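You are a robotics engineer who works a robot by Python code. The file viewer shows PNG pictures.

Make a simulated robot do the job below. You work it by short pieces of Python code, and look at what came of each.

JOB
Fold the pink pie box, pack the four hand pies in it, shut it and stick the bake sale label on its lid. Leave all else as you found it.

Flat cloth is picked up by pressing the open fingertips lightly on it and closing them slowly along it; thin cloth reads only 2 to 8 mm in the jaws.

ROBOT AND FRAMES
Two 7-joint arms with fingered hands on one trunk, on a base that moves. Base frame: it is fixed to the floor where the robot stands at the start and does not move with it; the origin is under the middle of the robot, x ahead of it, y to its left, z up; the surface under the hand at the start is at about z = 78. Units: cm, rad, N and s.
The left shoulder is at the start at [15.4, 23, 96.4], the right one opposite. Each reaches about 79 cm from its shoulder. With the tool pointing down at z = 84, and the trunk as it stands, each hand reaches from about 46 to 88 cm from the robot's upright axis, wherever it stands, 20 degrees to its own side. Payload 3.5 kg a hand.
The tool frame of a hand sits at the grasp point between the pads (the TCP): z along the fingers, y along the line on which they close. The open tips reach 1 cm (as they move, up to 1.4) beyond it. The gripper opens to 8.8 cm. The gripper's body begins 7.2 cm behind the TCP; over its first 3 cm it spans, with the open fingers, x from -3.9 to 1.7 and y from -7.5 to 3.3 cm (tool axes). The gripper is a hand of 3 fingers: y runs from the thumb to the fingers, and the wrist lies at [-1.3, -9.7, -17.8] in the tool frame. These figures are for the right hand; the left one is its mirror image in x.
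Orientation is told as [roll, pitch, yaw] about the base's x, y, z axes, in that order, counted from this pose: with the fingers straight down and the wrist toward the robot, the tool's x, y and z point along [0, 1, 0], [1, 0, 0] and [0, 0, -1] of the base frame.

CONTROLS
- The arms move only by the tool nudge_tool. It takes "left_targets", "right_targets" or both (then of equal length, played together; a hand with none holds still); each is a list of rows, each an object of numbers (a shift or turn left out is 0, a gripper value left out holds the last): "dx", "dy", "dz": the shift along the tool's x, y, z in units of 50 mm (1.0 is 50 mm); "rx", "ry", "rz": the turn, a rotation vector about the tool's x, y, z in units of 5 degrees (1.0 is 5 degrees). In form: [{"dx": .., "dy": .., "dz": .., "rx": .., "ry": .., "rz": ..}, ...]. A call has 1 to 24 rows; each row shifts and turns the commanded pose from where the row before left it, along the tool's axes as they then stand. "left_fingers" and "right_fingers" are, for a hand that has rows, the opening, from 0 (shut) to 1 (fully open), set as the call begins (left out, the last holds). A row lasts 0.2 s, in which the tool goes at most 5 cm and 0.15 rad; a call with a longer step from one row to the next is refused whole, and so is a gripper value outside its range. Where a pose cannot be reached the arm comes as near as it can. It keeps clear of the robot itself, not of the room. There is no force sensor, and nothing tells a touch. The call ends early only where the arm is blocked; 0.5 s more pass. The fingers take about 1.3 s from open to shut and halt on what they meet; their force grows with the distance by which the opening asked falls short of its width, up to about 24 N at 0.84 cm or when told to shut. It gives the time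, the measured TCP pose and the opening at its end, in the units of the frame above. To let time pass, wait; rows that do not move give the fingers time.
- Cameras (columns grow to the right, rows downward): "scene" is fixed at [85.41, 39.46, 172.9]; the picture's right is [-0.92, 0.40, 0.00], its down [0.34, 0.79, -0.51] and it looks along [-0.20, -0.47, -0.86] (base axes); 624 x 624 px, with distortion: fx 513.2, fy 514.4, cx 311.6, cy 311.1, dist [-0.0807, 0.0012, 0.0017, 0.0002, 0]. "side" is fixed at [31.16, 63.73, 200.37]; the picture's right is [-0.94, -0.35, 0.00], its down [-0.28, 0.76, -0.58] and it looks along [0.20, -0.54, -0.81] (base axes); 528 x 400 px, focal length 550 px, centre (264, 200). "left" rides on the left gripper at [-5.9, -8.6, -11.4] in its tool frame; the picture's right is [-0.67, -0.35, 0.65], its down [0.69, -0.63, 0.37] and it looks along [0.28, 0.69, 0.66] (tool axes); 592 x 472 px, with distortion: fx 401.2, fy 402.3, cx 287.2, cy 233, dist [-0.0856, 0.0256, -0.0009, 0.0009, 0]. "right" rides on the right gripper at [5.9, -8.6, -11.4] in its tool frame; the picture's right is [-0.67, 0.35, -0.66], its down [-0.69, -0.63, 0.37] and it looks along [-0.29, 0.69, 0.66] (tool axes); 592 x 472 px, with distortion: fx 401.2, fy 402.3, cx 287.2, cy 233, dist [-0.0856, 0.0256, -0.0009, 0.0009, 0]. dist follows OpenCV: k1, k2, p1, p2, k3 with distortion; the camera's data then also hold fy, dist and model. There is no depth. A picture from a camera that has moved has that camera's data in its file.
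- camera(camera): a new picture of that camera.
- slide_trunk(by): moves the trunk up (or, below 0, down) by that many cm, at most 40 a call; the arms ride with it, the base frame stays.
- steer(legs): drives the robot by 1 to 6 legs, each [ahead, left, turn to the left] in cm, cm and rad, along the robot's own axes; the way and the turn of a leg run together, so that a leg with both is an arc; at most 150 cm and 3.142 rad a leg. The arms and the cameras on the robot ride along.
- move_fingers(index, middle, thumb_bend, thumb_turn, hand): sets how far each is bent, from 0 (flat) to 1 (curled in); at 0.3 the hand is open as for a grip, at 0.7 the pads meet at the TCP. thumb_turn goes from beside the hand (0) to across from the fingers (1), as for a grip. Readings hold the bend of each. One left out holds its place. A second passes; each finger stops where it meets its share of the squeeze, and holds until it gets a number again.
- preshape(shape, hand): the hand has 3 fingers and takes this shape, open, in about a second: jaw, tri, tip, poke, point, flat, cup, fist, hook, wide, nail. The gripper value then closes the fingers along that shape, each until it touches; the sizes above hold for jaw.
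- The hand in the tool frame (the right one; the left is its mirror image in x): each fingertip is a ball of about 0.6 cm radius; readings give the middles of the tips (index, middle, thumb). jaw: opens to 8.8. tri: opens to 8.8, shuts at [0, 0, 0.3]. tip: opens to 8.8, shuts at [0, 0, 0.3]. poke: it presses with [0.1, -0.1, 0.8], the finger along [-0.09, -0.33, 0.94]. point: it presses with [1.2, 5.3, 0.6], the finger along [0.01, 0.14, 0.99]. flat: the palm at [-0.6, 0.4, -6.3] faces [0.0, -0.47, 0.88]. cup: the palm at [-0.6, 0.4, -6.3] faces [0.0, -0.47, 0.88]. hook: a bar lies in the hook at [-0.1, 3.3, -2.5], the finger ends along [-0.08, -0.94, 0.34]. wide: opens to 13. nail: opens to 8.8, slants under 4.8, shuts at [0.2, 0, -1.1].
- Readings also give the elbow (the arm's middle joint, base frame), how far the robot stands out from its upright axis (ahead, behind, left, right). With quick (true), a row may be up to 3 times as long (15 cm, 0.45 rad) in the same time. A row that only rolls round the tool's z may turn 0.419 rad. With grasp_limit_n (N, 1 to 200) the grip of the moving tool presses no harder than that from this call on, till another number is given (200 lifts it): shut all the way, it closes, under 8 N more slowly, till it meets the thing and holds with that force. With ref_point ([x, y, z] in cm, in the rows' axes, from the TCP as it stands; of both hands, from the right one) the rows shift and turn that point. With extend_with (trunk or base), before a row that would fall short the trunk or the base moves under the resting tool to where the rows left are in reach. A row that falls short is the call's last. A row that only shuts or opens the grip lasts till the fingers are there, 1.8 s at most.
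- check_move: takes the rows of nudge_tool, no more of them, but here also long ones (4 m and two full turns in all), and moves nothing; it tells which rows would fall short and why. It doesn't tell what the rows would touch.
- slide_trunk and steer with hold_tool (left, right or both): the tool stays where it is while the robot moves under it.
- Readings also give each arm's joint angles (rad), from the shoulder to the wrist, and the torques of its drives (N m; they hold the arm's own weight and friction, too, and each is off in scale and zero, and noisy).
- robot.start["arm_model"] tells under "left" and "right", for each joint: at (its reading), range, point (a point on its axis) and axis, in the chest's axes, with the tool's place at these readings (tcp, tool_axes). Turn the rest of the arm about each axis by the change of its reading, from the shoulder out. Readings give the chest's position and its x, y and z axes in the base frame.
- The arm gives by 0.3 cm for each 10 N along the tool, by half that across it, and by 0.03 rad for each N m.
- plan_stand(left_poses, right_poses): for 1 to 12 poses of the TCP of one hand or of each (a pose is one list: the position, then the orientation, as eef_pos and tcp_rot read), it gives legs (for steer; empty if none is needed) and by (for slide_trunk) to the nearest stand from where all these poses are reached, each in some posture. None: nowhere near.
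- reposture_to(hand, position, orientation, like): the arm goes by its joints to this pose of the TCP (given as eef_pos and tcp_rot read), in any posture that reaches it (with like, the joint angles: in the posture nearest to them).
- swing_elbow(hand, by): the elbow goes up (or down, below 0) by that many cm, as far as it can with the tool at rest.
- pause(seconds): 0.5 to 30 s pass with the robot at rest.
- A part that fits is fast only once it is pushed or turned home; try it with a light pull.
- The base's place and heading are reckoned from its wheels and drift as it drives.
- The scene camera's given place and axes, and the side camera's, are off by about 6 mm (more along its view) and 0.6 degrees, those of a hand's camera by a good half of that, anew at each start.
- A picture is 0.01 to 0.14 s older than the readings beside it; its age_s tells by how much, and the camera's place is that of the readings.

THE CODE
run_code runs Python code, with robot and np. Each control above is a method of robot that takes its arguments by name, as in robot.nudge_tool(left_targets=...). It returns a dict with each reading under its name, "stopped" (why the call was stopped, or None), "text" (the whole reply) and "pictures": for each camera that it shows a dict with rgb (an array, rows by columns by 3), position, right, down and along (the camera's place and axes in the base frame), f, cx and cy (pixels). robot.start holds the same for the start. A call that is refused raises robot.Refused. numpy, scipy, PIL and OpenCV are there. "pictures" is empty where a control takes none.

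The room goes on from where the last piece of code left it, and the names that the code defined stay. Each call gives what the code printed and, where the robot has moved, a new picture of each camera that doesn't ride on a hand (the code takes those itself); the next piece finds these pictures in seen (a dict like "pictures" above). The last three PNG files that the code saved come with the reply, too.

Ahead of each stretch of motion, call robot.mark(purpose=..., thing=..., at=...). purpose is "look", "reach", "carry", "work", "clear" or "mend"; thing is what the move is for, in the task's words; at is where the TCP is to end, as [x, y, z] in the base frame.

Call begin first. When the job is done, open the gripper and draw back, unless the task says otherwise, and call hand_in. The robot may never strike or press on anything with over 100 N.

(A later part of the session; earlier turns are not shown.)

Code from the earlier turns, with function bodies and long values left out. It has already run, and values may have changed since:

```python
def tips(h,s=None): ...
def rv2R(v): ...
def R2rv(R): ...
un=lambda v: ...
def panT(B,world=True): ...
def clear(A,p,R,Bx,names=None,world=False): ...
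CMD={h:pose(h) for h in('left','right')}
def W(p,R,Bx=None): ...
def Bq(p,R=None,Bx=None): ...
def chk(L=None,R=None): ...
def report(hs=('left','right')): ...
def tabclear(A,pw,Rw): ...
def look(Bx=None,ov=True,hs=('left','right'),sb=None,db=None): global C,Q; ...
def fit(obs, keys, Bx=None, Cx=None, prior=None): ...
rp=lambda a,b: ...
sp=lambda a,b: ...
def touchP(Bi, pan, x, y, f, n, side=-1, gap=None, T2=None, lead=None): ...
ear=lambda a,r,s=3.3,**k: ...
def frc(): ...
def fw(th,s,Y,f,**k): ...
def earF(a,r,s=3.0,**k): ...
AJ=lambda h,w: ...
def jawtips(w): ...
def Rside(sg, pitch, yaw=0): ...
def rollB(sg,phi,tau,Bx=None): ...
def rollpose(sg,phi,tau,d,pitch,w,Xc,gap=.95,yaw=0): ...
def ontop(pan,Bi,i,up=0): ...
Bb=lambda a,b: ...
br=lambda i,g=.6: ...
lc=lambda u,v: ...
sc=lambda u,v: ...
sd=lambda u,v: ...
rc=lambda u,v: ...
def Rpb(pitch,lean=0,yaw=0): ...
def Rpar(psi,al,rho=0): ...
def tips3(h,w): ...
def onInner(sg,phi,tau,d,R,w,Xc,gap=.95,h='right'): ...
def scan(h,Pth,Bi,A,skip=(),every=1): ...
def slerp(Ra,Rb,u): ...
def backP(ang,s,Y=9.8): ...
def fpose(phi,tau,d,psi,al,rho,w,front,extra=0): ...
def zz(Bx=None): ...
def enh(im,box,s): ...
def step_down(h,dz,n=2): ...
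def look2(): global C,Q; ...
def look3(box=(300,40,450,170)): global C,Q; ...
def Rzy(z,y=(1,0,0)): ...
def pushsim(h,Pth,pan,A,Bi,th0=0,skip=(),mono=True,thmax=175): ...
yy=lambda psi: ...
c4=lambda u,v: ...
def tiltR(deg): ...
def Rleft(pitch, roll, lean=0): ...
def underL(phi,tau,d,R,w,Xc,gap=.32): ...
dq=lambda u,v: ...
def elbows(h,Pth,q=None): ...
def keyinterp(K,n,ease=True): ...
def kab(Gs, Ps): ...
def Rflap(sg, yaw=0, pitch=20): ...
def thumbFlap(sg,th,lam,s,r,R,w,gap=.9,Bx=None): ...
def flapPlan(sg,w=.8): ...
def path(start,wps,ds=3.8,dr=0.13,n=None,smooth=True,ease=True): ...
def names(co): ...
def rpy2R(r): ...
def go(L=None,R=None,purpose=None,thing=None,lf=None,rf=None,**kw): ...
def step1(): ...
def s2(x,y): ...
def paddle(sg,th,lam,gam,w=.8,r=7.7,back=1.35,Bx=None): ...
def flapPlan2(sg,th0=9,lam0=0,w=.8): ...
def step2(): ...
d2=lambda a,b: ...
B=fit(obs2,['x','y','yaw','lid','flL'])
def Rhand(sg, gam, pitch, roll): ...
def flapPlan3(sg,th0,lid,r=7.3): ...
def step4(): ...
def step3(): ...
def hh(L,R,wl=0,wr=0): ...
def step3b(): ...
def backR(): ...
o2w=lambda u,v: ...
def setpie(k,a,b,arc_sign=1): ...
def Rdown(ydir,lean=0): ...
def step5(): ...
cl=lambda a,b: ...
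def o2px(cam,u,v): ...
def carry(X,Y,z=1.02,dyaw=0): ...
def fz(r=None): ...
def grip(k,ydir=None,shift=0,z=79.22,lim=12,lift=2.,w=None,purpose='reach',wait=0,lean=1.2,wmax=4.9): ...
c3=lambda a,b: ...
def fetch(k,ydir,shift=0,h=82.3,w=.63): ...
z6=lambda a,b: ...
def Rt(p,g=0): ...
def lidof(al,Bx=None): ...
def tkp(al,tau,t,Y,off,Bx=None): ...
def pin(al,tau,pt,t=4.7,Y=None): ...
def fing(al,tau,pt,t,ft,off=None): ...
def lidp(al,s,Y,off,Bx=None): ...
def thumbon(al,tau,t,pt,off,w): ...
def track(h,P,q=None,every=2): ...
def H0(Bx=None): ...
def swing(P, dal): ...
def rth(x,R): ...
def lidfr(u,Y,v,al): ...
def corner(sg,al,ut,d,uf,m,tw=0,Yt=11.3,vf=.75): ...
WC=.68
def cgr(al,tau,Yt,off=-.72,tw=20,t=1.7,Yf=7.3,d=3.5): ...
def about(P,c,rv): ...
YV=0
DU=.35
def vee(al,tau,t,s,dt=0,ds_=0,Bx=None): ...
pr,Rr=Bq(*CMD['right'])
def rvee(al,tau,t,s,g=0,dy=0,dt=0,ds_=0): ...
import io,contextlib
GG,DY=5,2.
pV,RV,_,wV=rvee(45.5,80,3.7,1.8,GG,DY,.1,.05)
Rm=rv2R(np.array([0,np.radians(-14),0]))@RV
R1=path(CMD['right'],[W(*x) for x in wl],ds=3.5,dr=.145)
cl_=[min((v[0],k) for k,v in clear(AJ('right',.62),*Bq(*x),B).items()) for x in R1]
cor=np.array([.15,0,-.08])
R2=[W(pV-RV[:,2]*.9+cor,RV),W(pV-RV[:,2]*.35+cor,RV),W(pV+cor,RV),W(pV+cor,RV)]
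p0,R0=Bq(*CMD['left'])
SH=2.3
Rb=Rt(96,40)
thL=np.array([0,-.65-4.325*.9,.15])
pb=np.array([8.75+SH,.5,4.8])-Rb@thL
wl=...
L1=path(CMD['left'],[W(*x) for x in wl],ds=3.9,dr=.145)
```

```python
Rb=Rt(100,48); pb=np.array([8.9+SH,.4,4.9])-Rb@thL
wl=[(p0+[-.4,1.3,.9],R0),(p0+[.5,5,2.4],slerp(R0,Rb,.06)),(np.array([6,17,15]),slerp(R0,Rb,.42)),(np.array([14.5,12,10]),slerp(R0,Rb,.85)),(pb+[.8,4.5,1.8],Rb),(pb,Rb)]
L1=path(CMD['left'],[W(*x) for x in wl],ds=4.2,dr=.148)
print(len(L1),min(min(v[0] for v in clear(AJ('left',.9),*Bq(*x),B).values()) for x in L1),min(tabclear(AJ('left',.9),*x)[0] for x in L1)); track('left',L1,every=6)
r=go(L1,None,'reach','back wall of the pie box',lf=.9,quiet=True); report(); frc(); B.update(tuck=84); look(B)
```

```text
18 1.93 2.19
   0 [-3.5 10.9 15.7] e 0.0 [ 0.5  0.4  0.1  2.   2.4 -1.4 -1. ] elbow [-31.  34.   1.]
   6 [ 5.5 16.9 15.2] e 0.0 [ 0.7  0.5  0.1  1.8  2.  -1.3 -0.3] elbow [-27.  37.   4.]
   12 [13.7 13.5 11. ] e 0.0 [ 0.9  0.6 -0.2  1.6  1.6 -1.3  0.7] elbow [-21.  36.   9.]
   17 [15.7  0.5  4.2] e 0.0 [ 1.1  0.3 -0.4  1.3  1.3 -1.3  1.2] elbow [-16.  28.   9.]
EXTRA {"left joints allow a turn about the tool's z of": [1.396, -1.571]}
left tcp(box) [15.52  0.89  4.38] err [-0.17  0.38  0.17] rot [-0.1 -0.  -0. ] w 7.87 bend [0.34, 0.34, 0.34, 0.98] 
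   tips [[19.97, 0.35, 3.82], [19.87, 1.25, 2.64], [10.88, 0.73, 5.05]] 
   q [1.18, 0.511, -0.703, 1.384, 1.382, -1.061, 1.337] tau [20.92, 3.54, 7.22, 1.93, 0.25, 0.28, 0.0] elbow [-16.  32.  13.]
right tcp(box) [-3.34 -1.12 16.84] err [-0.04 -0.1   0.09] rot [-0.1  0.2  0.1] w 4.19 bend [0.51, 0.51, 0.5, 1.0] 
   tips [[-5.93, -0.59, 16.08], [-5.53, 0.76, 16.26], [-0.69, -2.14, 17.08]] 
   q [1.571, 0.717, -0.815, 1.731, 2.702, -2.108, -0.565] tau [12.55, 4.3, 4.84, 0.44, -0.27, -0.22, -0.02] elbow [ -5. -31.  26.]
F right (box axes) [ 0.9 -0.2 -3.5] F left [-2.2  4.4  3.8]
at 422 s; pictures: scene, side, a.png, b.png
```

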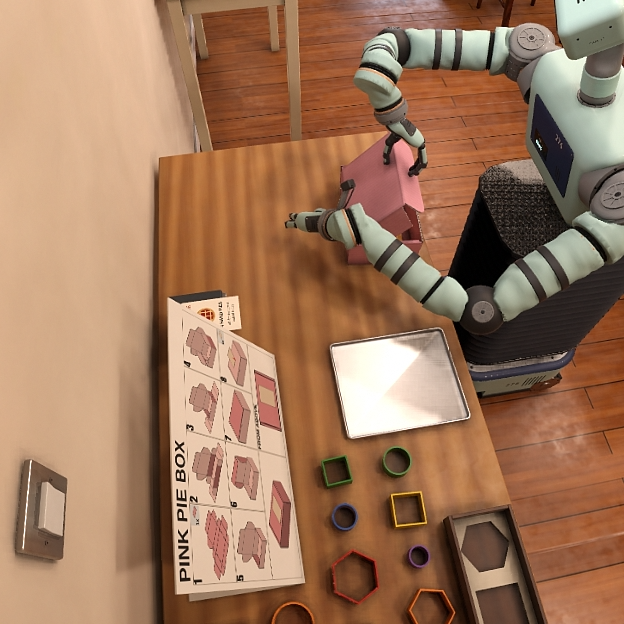

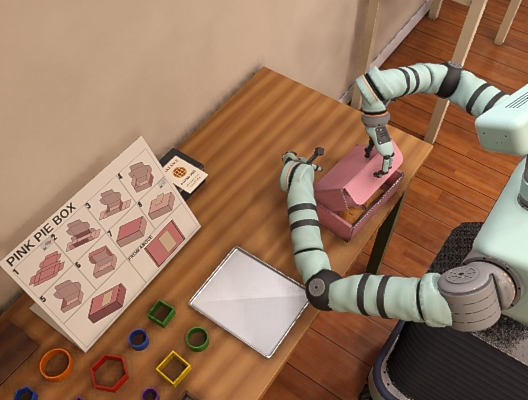

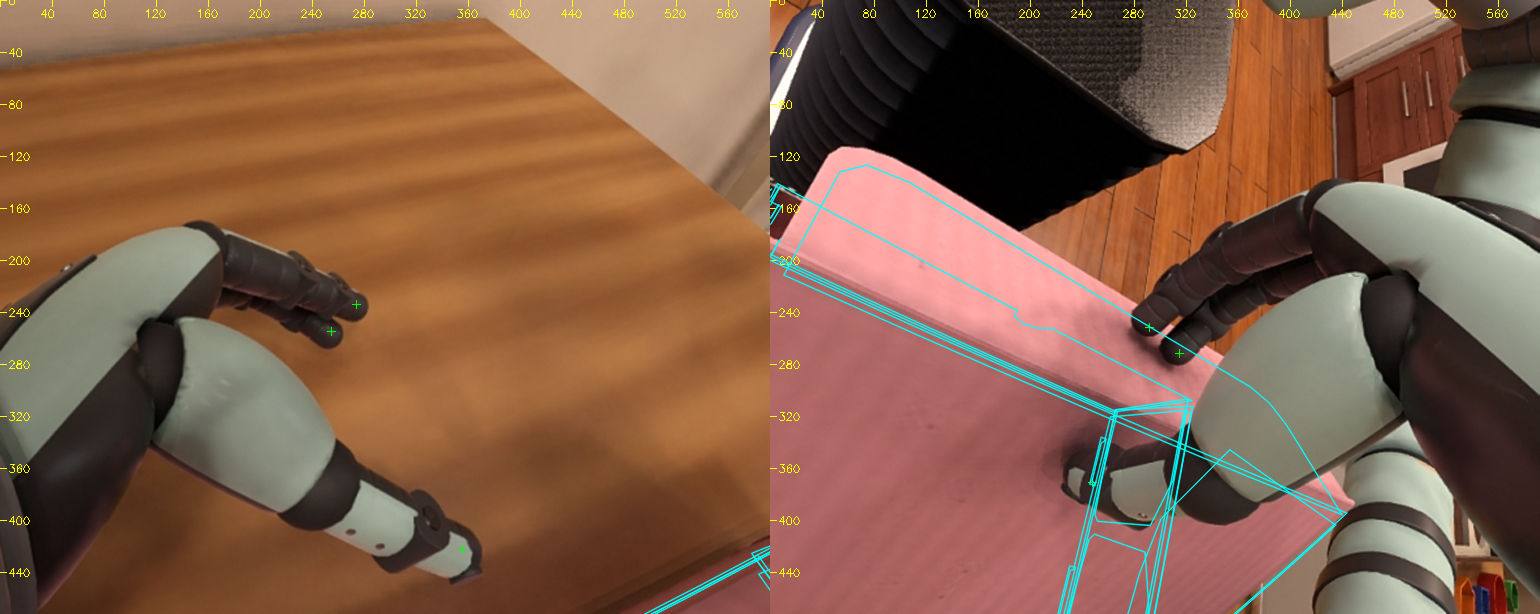

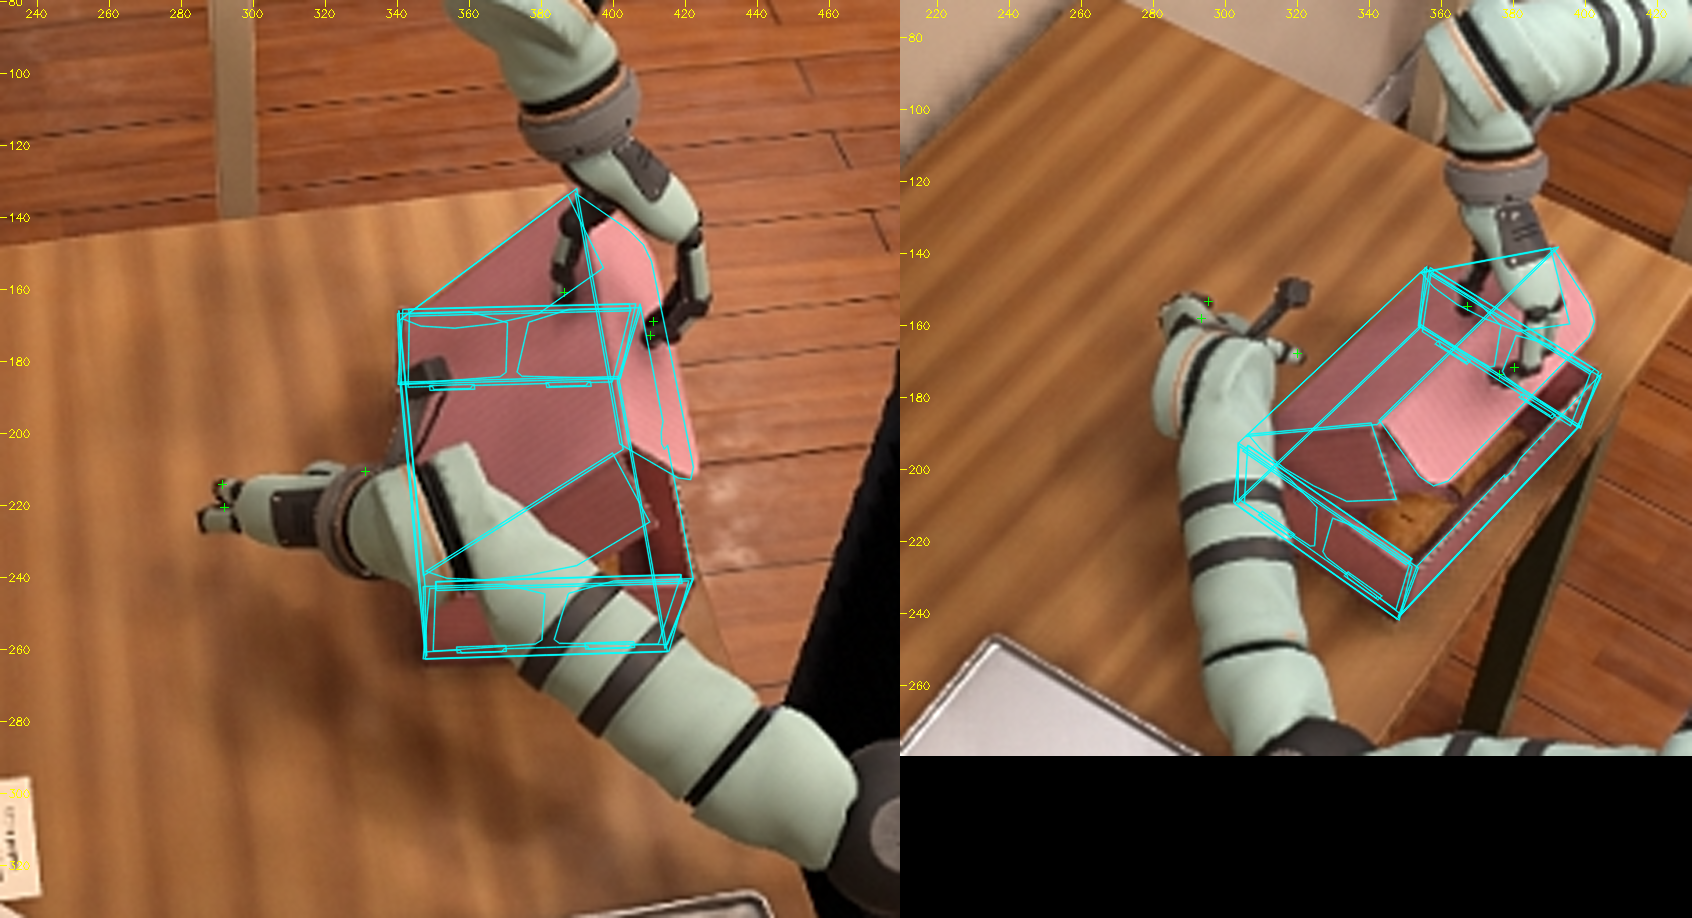

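```python
SH=2.2
def rv_(al,tau,sh,dt=.12,ds_=0.,t=3.7,s=1.9):
    p,R,_,w=rvee(al,tau,t,s,GG,DY,dt,ds_); return W(p+cor+[sh,0,0],R),w
Ra=[rv_(*k)[0] for k in [(45,80,.35),(43.5,80,1.1),(42,80,1.8),(41,80,SH)]]
r=go(None,Ra,'work','lid of the pie box',mh='right',quiet=True)
Kb=[(40,84,SH),(38,91,SH),(35.5,98,SH),(33,103,SH),(32,104,SH)]; w2=rv_(*Kb[-1])[1]; print(w2)
r=go(None,[rv_(*k)[0] for k in Kb],'work','lid tuck of the pie box',mh='right',rf=float(w2),quiet=True); report(); frc()
Bold=dict(B); Bs=dict(B); o=W(np.array([SH,0,0]),np.eye(3))[0]; Bs.update(x=o[0],y=o[1],lid=lidof(32),tuck=104); look(Bs)
```

```text
EXTRA {"right joints allow a turn about the tool's z of": [2.793, -0.524]}
0.43223643265836825
EXTRA {"right joints allow a turn about the tool's z of": [1.571, -3.665]}
left tcp(box) [15.53  0.89  4.41] err [-0.16  0.38  0.2 ] rot [-0.1 -0.  -0. ] w 7.85 bend [0.34, 0.34, 0.34, 0.98] 
   tips [[19.97, 0.36, 3.85], [19.88, 1.26, 2.67], [11.07, 0.68, 4.98]] 
   q [1.18, 0.511, -0.703, 1.381, 1.384, -1.059, 1.335] tau [20.17, 3.75, 6.75, 2.14, 0.34, 0.14, -0.05] elbow [-15.  32.  13.]
right tcp(box) [-2.62 -1.12 13.44] err [-0.15 -0.1   0.19] rot [-0.  -0.1  0.1] w 3.81 bend [0.53, 0.51, 0.53, 1.0] 
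   tips [[-4.4, -0.55, 11.64], [-4.17, 0.84, 11.88], [-0.67, -2.1, 14.66]] 
   q [1.447, 0.71, -0.799, 2.121, 2.107, -2.079, -0.454] tau [11.18, 4.47, 4.84, -0.62, -0.62, -0.49, -0.06] elbow [ -6. -32.  22.]
F right (box axes) [ 3.1 -0.1 -3. ] F left [-3.7  4.9  3.6]
at 424 s; pictures: scene, side, a.png, b.png
```

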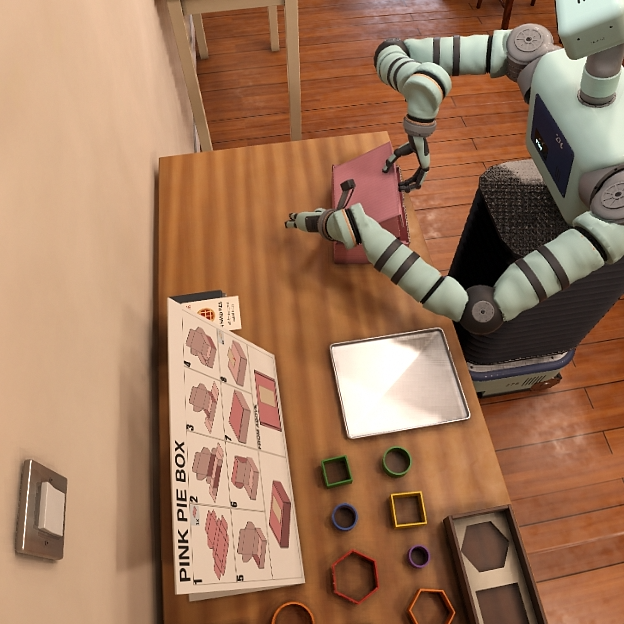

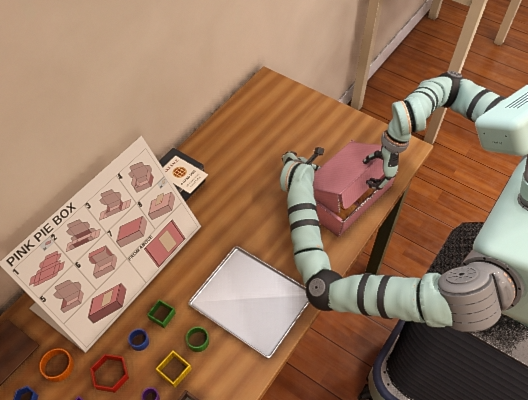

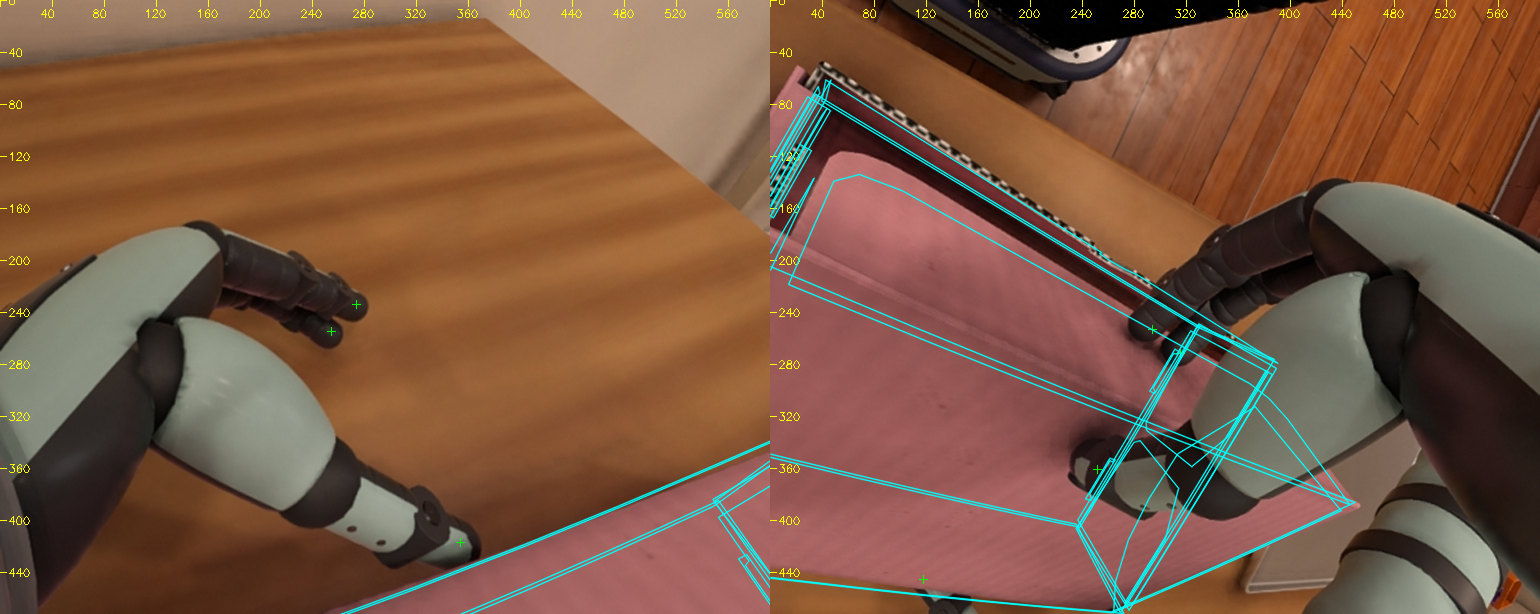

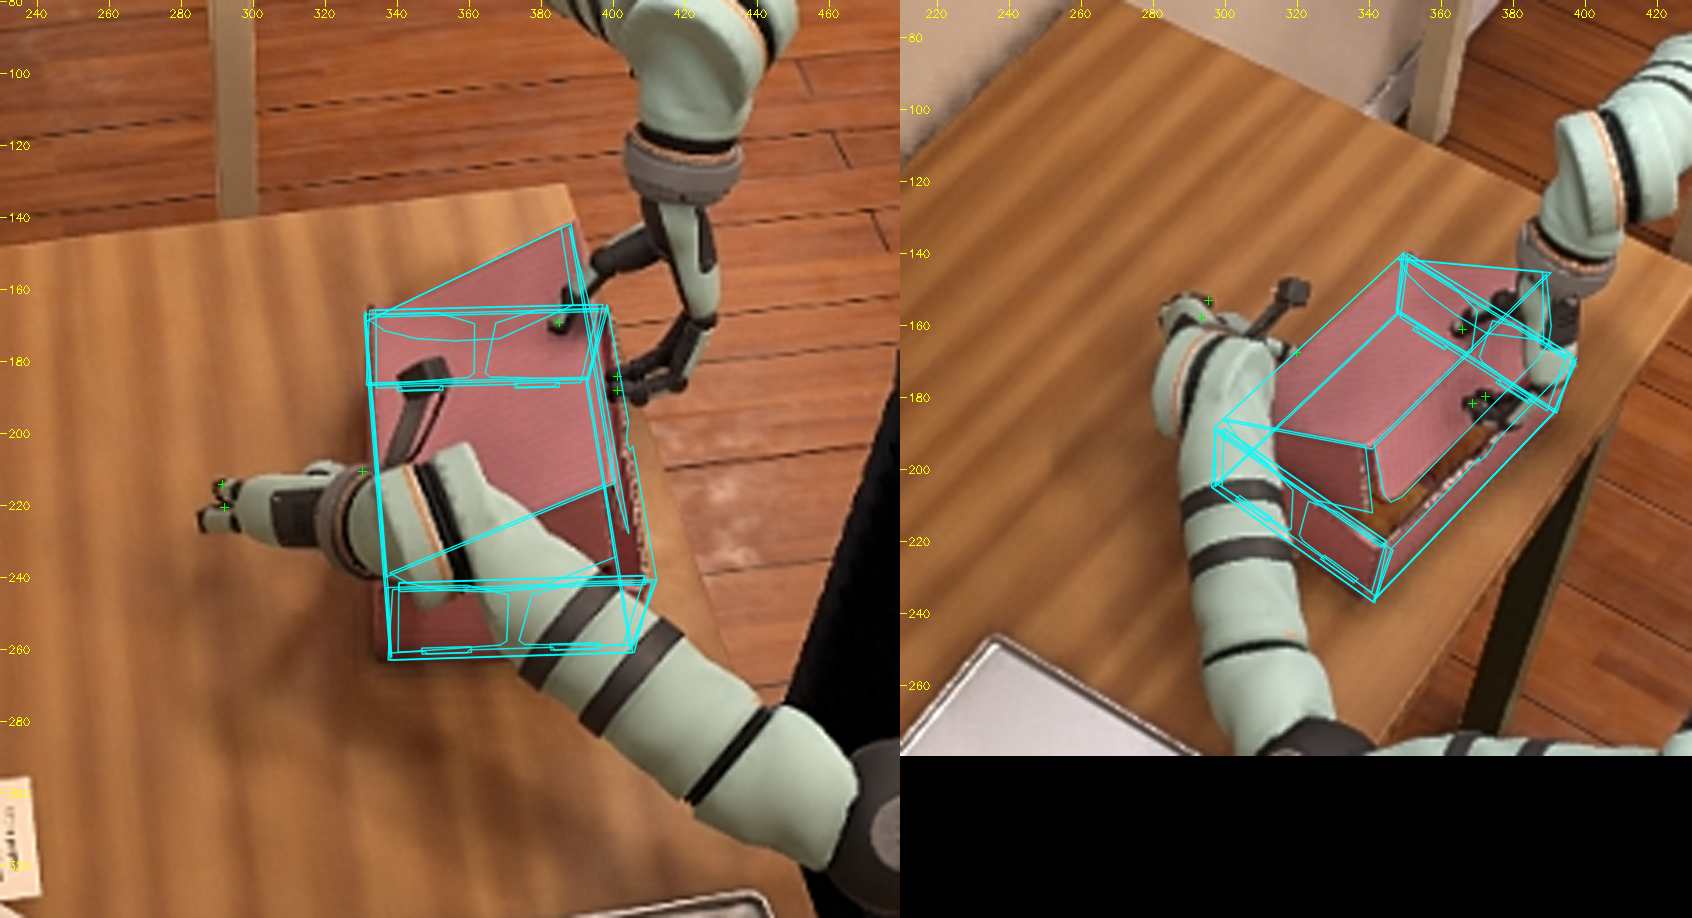

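```python
B.update(Bs)
obs=[('scene','base',7.62,11.8,sp(377,656)),('scene','back',14.7,-11.5,sp(369,306)),('scene','lid',29.6,-10.65,sp(576,222)),('scene','front',-14.78,11.5,sp(647,580)),
('side','front',-14.78,11.5,d2(1386,545)),('side','base',-7.62,11.8,d2(1368,597)),('side','lid',29.6,10.65,d2(1371,446)),('side','front',-14.78,-11.5,d2(1578,362)),
('right','front',-14.78,-11.5,rp(823,65)),('right','tuck',35.6,-9.7,rp(840,152)),('right','lid',29.6,10.65,rp(1359,505))]
B2=fit(obs,['x','y','yaw','lid','tuck']); al=180-B2['back']-B2['lid']; print('alpha',al); B.update(B2)
for nm in ('tuck','lid'):
    T=panT(B)[nm]; print(nm,((tips('right')-T[:3,3])@T[:3,:3]-[29.6,0,0]).round(2).tolist())
print('stop',Bq(tips('left')[2]).round(2))
for d_ in (-8,-11,-14):
    x=swing(CMD['right'],d_); c=clear(AJ('right',w2),*Bq(*x),dict(B,lid=B['lid']-d_)); print(d_,c['front'],Bq(x[0]+x[1]@tips3('right',w2)[0]).round(2), tkp(al+d_,B['tuck'],6.5,0,-.1).round(2))
```

```text
{'x': np.float64(41.8), 'y': np.float64(-29.43), 'yaw': np.float64(-23.08), 'lid': np.float64(62.97), 'tuck': np.float64(104.92)} res [ 2.8 -2.2 -1.3 -1.3 -1.  -0.4  1.6 -2.5  1.7 -0.8  0.6 -0.2 -0.3 -1.
  1.8 -1.8  0.4 -0.2  5.1  3.3 -5.7  0.2]
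alpha 31.02556382423664
tuck [[3.44, -0.29, -1.22], [3.16, 1.1, -1.11], [-0.5, -1.74, 1.57]]
lid [[0.2, -0.29, 3.52], [0.16, 1.1, 3.22], [-1.48, -1.74, -1.01]]
stop [8.73 1.39 4.98]
-8 (1.99, 10) [-6.98 -0.22  9.41] [-6.52  0.    6.36]
-11 (1.21, 10) [-7.09 -0.22  8.62] [-6.46  0.    5.59]
-14 (0.47, 9) [-7.15 -0.22  7.82] [-6.37  0.    4.83]
at 424 s; pictures: none, as the robot has not moved
```

```python
Ra=[swing(CMD['right'],d_) for d_ in (-2.5,-6.5,-10,-12)]
thR=tips3('right',w2)[2]
def rollth(P,deg):
    p,R=Bq(*P); c=p+R@thR; return W(*about((p,R),c,[0,np.radians(deg),0]))
Rb_=[swing(rollth(Ra[-1],d_),-e_) for d_,e_ in ((6,0),(14,.5),(22,1.5),(30,3))]
for x in Rb_: p,R=Bq(*x); print((p+tips3('right',w2)@R.T).round(1).tolist())
Rc_=[swing(rollth(Ra[-1],d_),-e_) for d_,e_ in ((38,5.5),(46,9),(54,13),(60,16.5),(63,19),(64,20))]
for x,e_ in zip(Rc_,(5.5,9,13,16.5,19,20)): p,R=Bq(*x); print((p+tips3('right',w2)@R.T).round(1).tolist(),R[:,2].round(2),clear(AJ('right',w2),p,R,B)['front'])
track('right',Ra+Rb_+Rc_,every=4); chk(None,Ra+Rb_+Rc_)
r=go(None,Ra+Rb_,'work','lid tuck of the pie box',mh='right',quiet=True); report(('right',)); frc()
B.update(lid=lidof(al-15),tuck=95); look(B)
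```

```text
[[-7.5, -0.2, 8.7], [-7.2, 1.1, 9.1], [-4.1, -1.6, 12.1]]
[[-8.0, -0.2, 9.0], [-7.6, 1.1, 9.4], [-4.2, -1.6, 12.0]]
[[-8.4, -0.2, 9.3], [-8.0, 1.1, 9.6], [-4.2, -1.6, 11.8]]
[[-8.8, -0.2, 9.5], [-8.4, 1.1, 9.8], [-4.4, -1.6, 11.5]]
[[-9.1, -0.2, 9.4], [-8.7, 1.1, 9.6], [-4.6, -1.6, 10.9]] [ 0.34  0.1  -0.93] (1.93, 23)
[[-9.5, -0.2, 8.9], [-9.0, 1.1, 9.2], [-4.8, -1.6, 10.2]] [ 0.27  0.1  -0.96] (1.59, 23)
[[-9.7, -0.2, 8.4], [-9.3, 1.1, 8.5], [-5.0, -1.6, 9.3]] [ 0.2   0.1  -0.97] (1.18, 23)
[[-9.9, -0.2, 7.8], [-9.4, 1.1, 7.9], [-5.1, -1.6, 8.5]] [ 0.16  0.1  -0.98] (0.86, 23)
[[-9.9, -0.2, 7.2], [-9.5, 1.1, 7.4], [-5.1, -1.6, 7.9]] [ 0.15  0.1  -0.98] (0.68, 23)
[[-9.9, -0.2, 7.0], [-9.5, 1.1, 7.2], [-5.1, -1.6, 7.6]] [ 0.15  0.1  -0.98] (0.65, 23)
   0 [-5.  -0.7 12.7] e 0.0 [ 1.4  0.7 -0.8  2.1  2.  -2.  -0.5] elbow [ -7. -32.  22.]
   4 [-6.  -0.7 10.6] e 0.0 [ 1.4  0.7 -1.   2.2  1.9 -1.9 -0.5] elbow [ -7. -32.  22.]
   8 [-6.9 -0.7 10.4] e 0.0 [ 1.5  0.8 -0.9  1.9  2.3 -1.8 -0.7] elbow [ -7. -33.  23.]
   12 [-7.5 -0.7  7.8] e 0.0 [ 1.4  0.7 -1.   1.8  2.4 -1.8 -0.8] elbow [ -7. -32.  21.]
   13 [-7.5 -0.7  7.6] e 0.0 [ 1.4  0.7 -1.   1.8  2.4 -1.8 -0.8] elbow [ -7. -32.  21.]
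every row is in reach
right fingertips at the last pose, as now bent (base frame): [[32.5, -25.8, 85.6], [33.3, -24.7, 85.8], [36.3, -29.0, 86.3]]
EXTRA {"right joints allow a turn about the tool's z of": [1.745, -3.491]}
right tcp(box) [-6.57 -0.87 10.95] err [ 0.06 -0.16  0.22] rot [-0.3 -0.5  0.2] w 3.72 bend [0.53, 0.53, 0.53, 1.0] 
   tips [[-8.76, -0.36, 9.66], [-8.3, 0.95, 10.01], [-4.22, -1.72, 11.66]] 
   q [1.4, 0.702, -0.799, 2.019, 2.264, -2.021, -0.515] tau [11.3, 3.68, 4.92, 0.72, 0.15, 0.04, -0.03] elbow [ -7. -32.  20.]
F right (box axes) [-0.4 -0.2 -2.1] F left [-3.5  5.4  4.6]
at 426 s; pictures: scene, side, a.png, b.png
```

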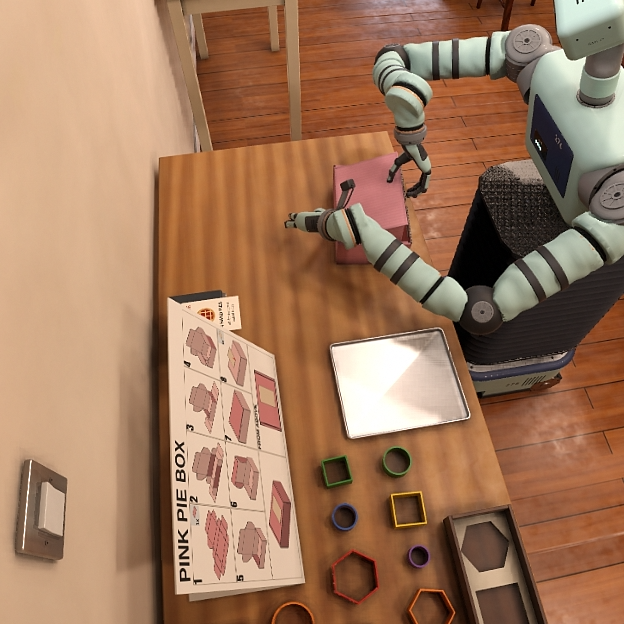

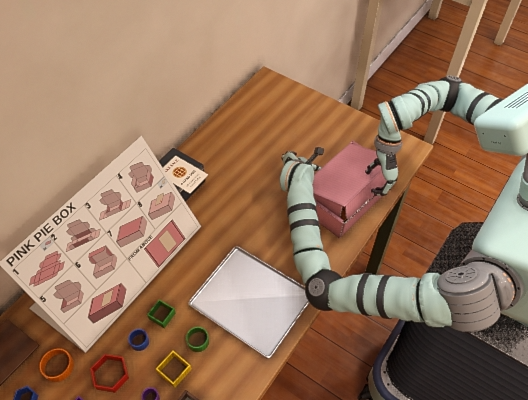

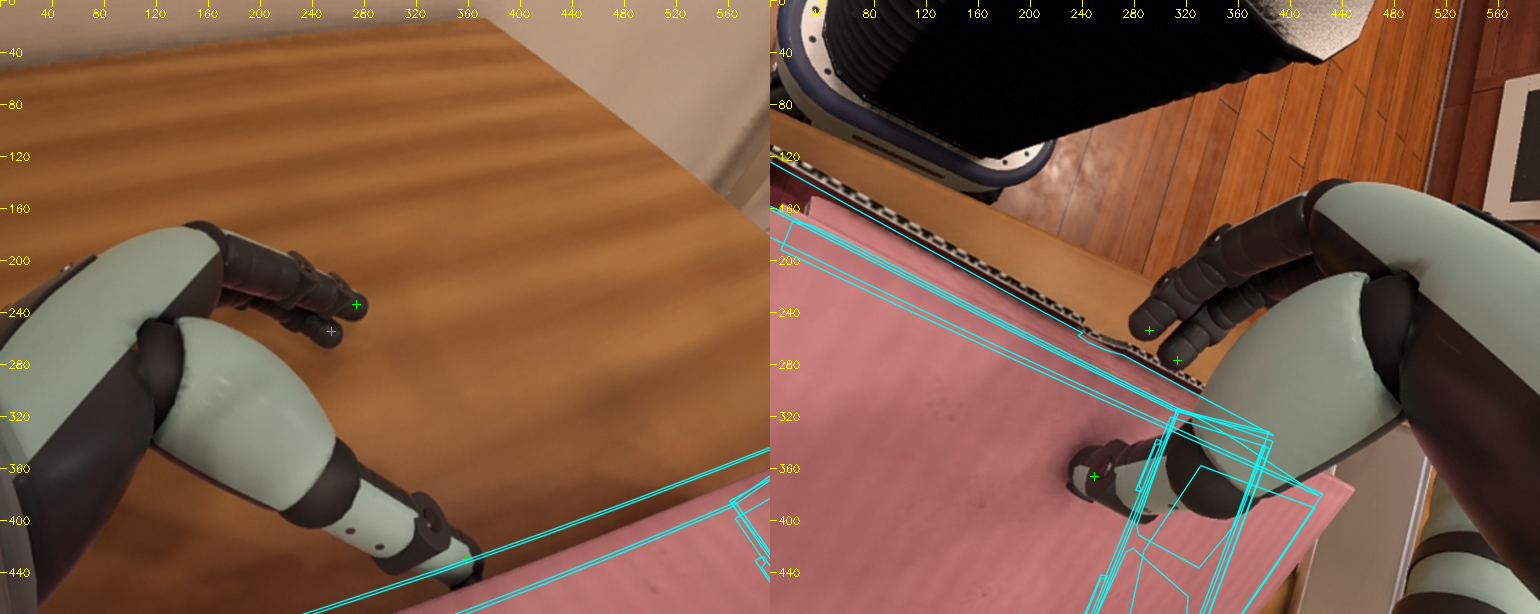

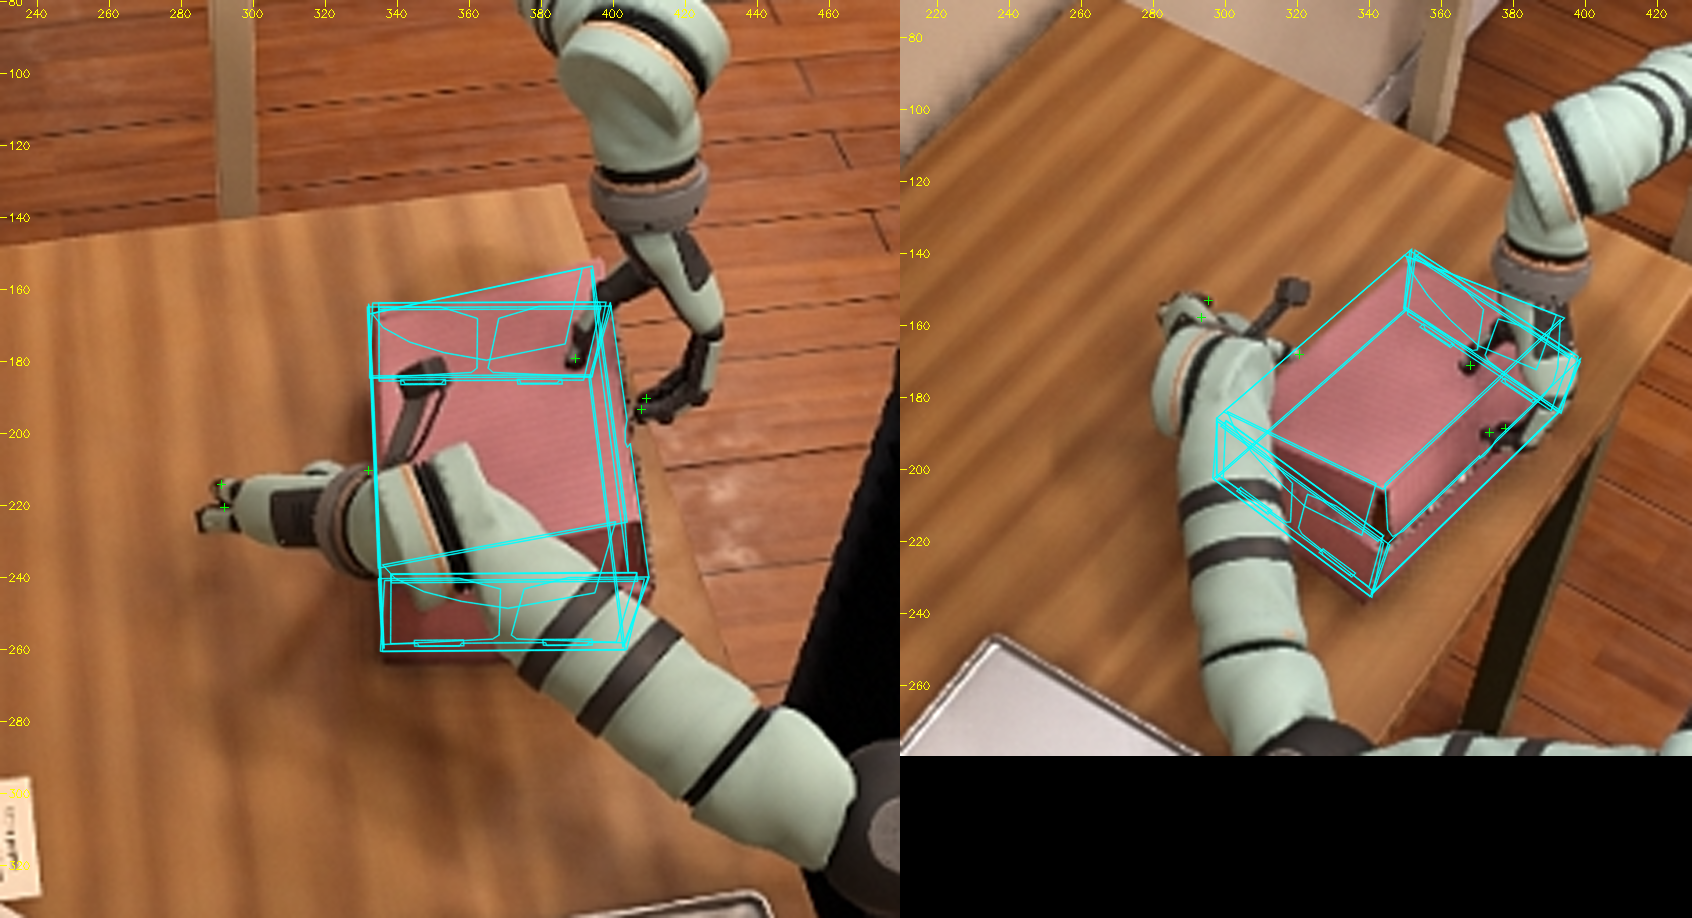

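```python
Rc_=[swing(rollth(Ra[-1],d_),-e_) for d_,e_ in ((39,5),(49,8.5),(58,12.5),(66,16),(73,18.7),(76,20))]
for x in Rc_: p,R=Bq(*x); print((p+tips3('right',w2)@R.T).round(1).tolist())
r=go(None,Rc_,'work','lid of the pie box',mh='right',quiet=True); report(('right',)); frc()
B.update(lid=lidof(0),tuck=88); look(B)
```

```text
[[-9.1, -0.2, 9.6], [-8.7, 1.1, 9.8], [-4.5, -1.6, 11.1]]
[[-9.5, -0.2, 9.3], [-9.0, 1.1, 9.5], [-4.7, -1.6, 10.3]]
[[-9.8, -0.2, 8.9], [-9.3, 1.1, 9.0], [-4.9, -1.6, 9.4]]
[[-9.9, -0.2, 8.4], [-9.4, 1.1, 8.5], [-5.1, -1.6, 8.6]]
[[-10.0, -0.2, 8.2], [-9.5, 1.1, 8.2], [-5.1, -1.6, 7.9]]
[[-10.0, -0.2, 8.0], [-9.5, 1.1, 8.1], [-5.1, -1.6, 7.6]]
EXTRA {"right joints allow a turn about the tool's z of": [2.967, -0.349]}
right tcp(box) [-7.37 -0.92  8.28] err [ 0.12 -0.21  0.2 ] rot [-0.2 -0.  -0.1] w 3.75 bend [0.53, 0.53, 0.53, 1.0] 
   tips [[-9.91, -0.4, 8.23], [-9.33, 0.91, 8.31], [-5.24, -1.88, 7.86]] 
   q [1.339, 0.651, -0.824, 1.677, 2.655, -2.047, -0.648] tau [12.65, 3.62, 4.96, 2.15, 0.25, 0.31, -0.01] elbow [ -7. -31.  18.]
F right (box axes) [-1.3  1.4 -2.4] F left [-2.2  4.3  3.5]
at 428 s; pictures: scene, side, a.png, b.png
```

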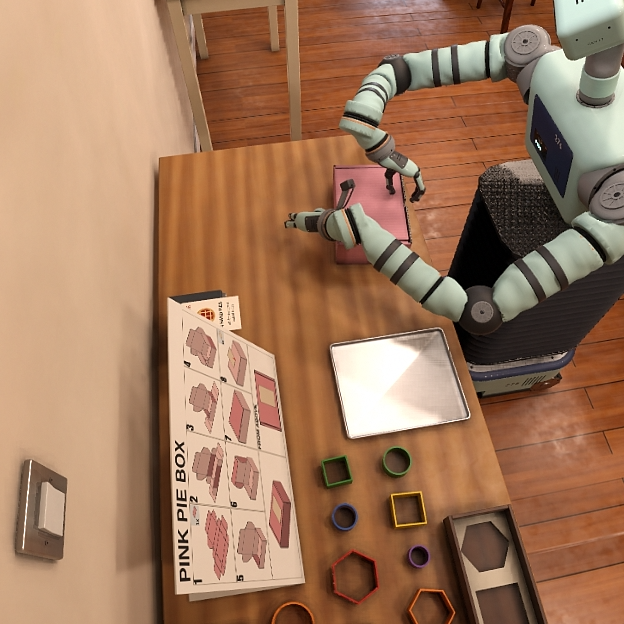

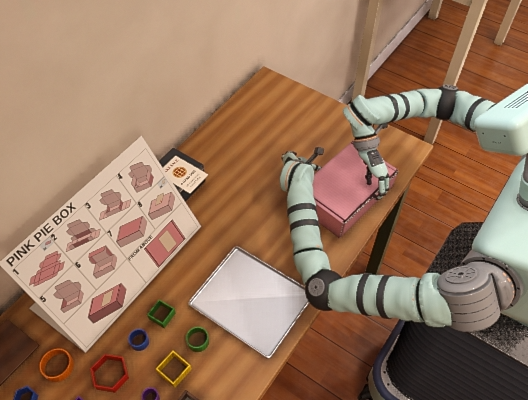

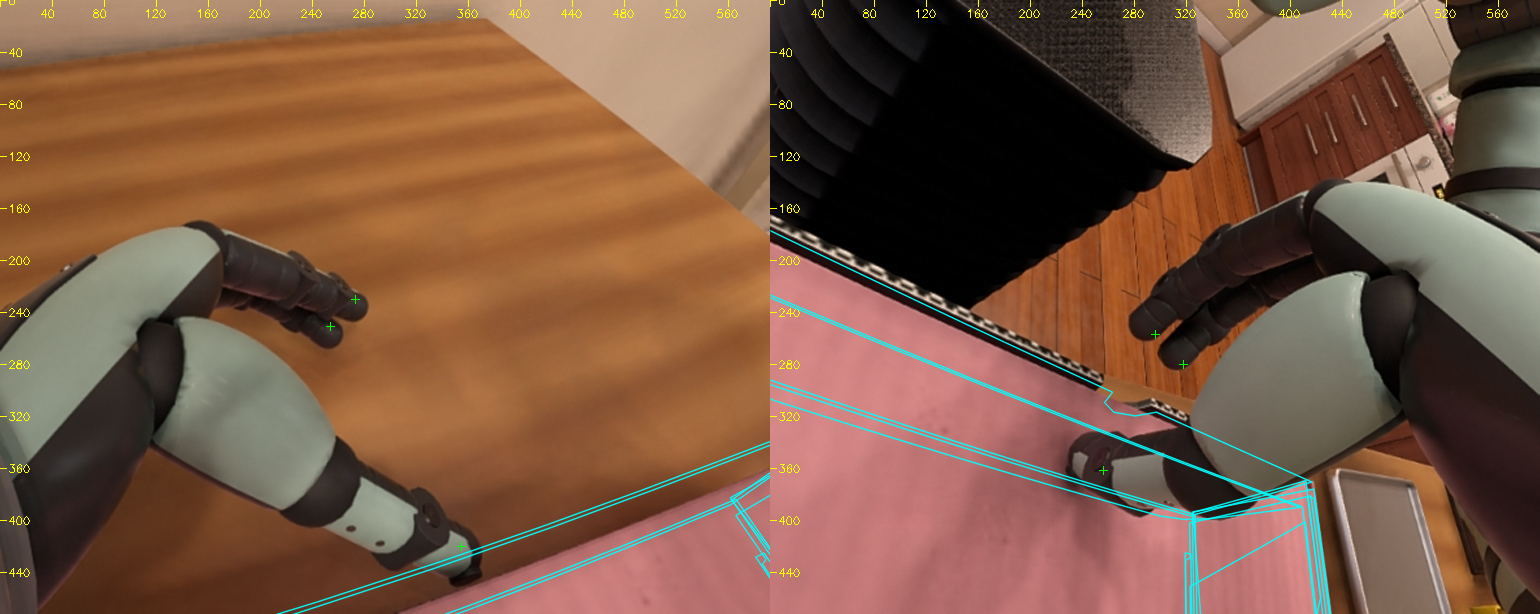

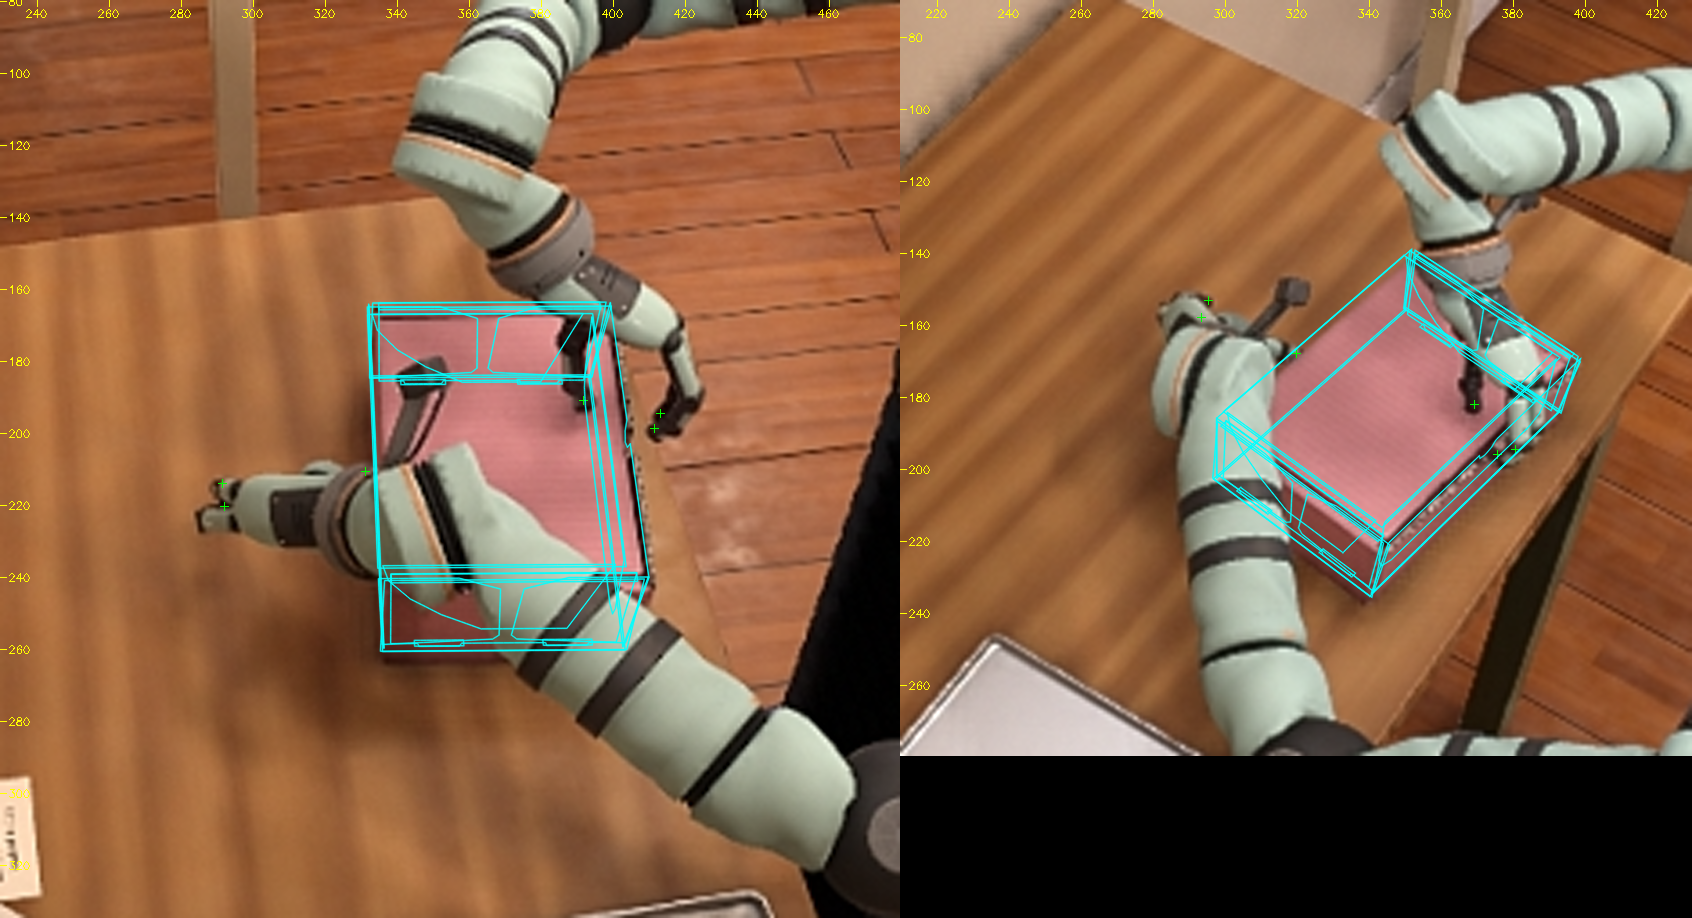

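```python
p,R=CMD['right']
r=go(None,[(p-[0,0,.3],R),(p-[0,0,.55],R)],'work','lid of the pie box',mh='right',quiet=True); report(('right',)); frc()
r=go(None,[(p+[0,0,h_],R) for h_ in (-.2,.5,1.8,3.2)],'clear','lid of the pie box',mh='right',quiet=True); report(('right',)); frc()
look(B,ov=False)
```

```text
EXTRA {"right joints allow a turn about the tool's z of": [2.967, -0.349]}
right tcp(box) [-7.45 -0.95  7.83] err [ 0.05 -0.25  0.3 ] rot [-0.2 -0.  -0.2] w 3.65 bend [0.53, 0.53, 0.55, 1.0] 
   tips [[-9.98, -0.42, 7.78], [-9.4, 0.89, 7.86], [-5.28, -1.93, 7.33]] 
   q [1.328, 0.648, -0.824, 1.677, 2.641, -2.044, -0.654] tau [12.7, 3.79, 4.78, 1.66, -0.12, 0.1, -0.07] elbow [ -8. -31.  18.]
F right (box axes) [ 0.3  1.6 -3.5] F left [-2.1  4.1  3.4]
EXTRA {"right joints allow a turn about the tool's z of": [2.967, -0.175]}
right tcp(box) [-7.49 -0.74 11.34] err [ 0.   -0.04  0.06] rot [-0.2 -0.  -0.2] w 3.78 bend [0.53, 0.53, 0.54, 1.0] 
   tips [[-10.03, -0.21, 11.29], [-9.45, 1.09, 11.37], [-5.13, -1.72, 10.74]] 
   q [1.407, 0.677, -0.824, 1.686, 2.724, -2.047, -0.609] tau [13.78, 3.45, 5.55, 1.39, 0.36, 0.29, 0.0] elbow [ -7. -31.  20.]
F right (box axes) [-0.4  0.5 -0.4] F left [-2.2  4.3  3.6]
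at 430 s; pictures: scene, side, a.png, b.png
```

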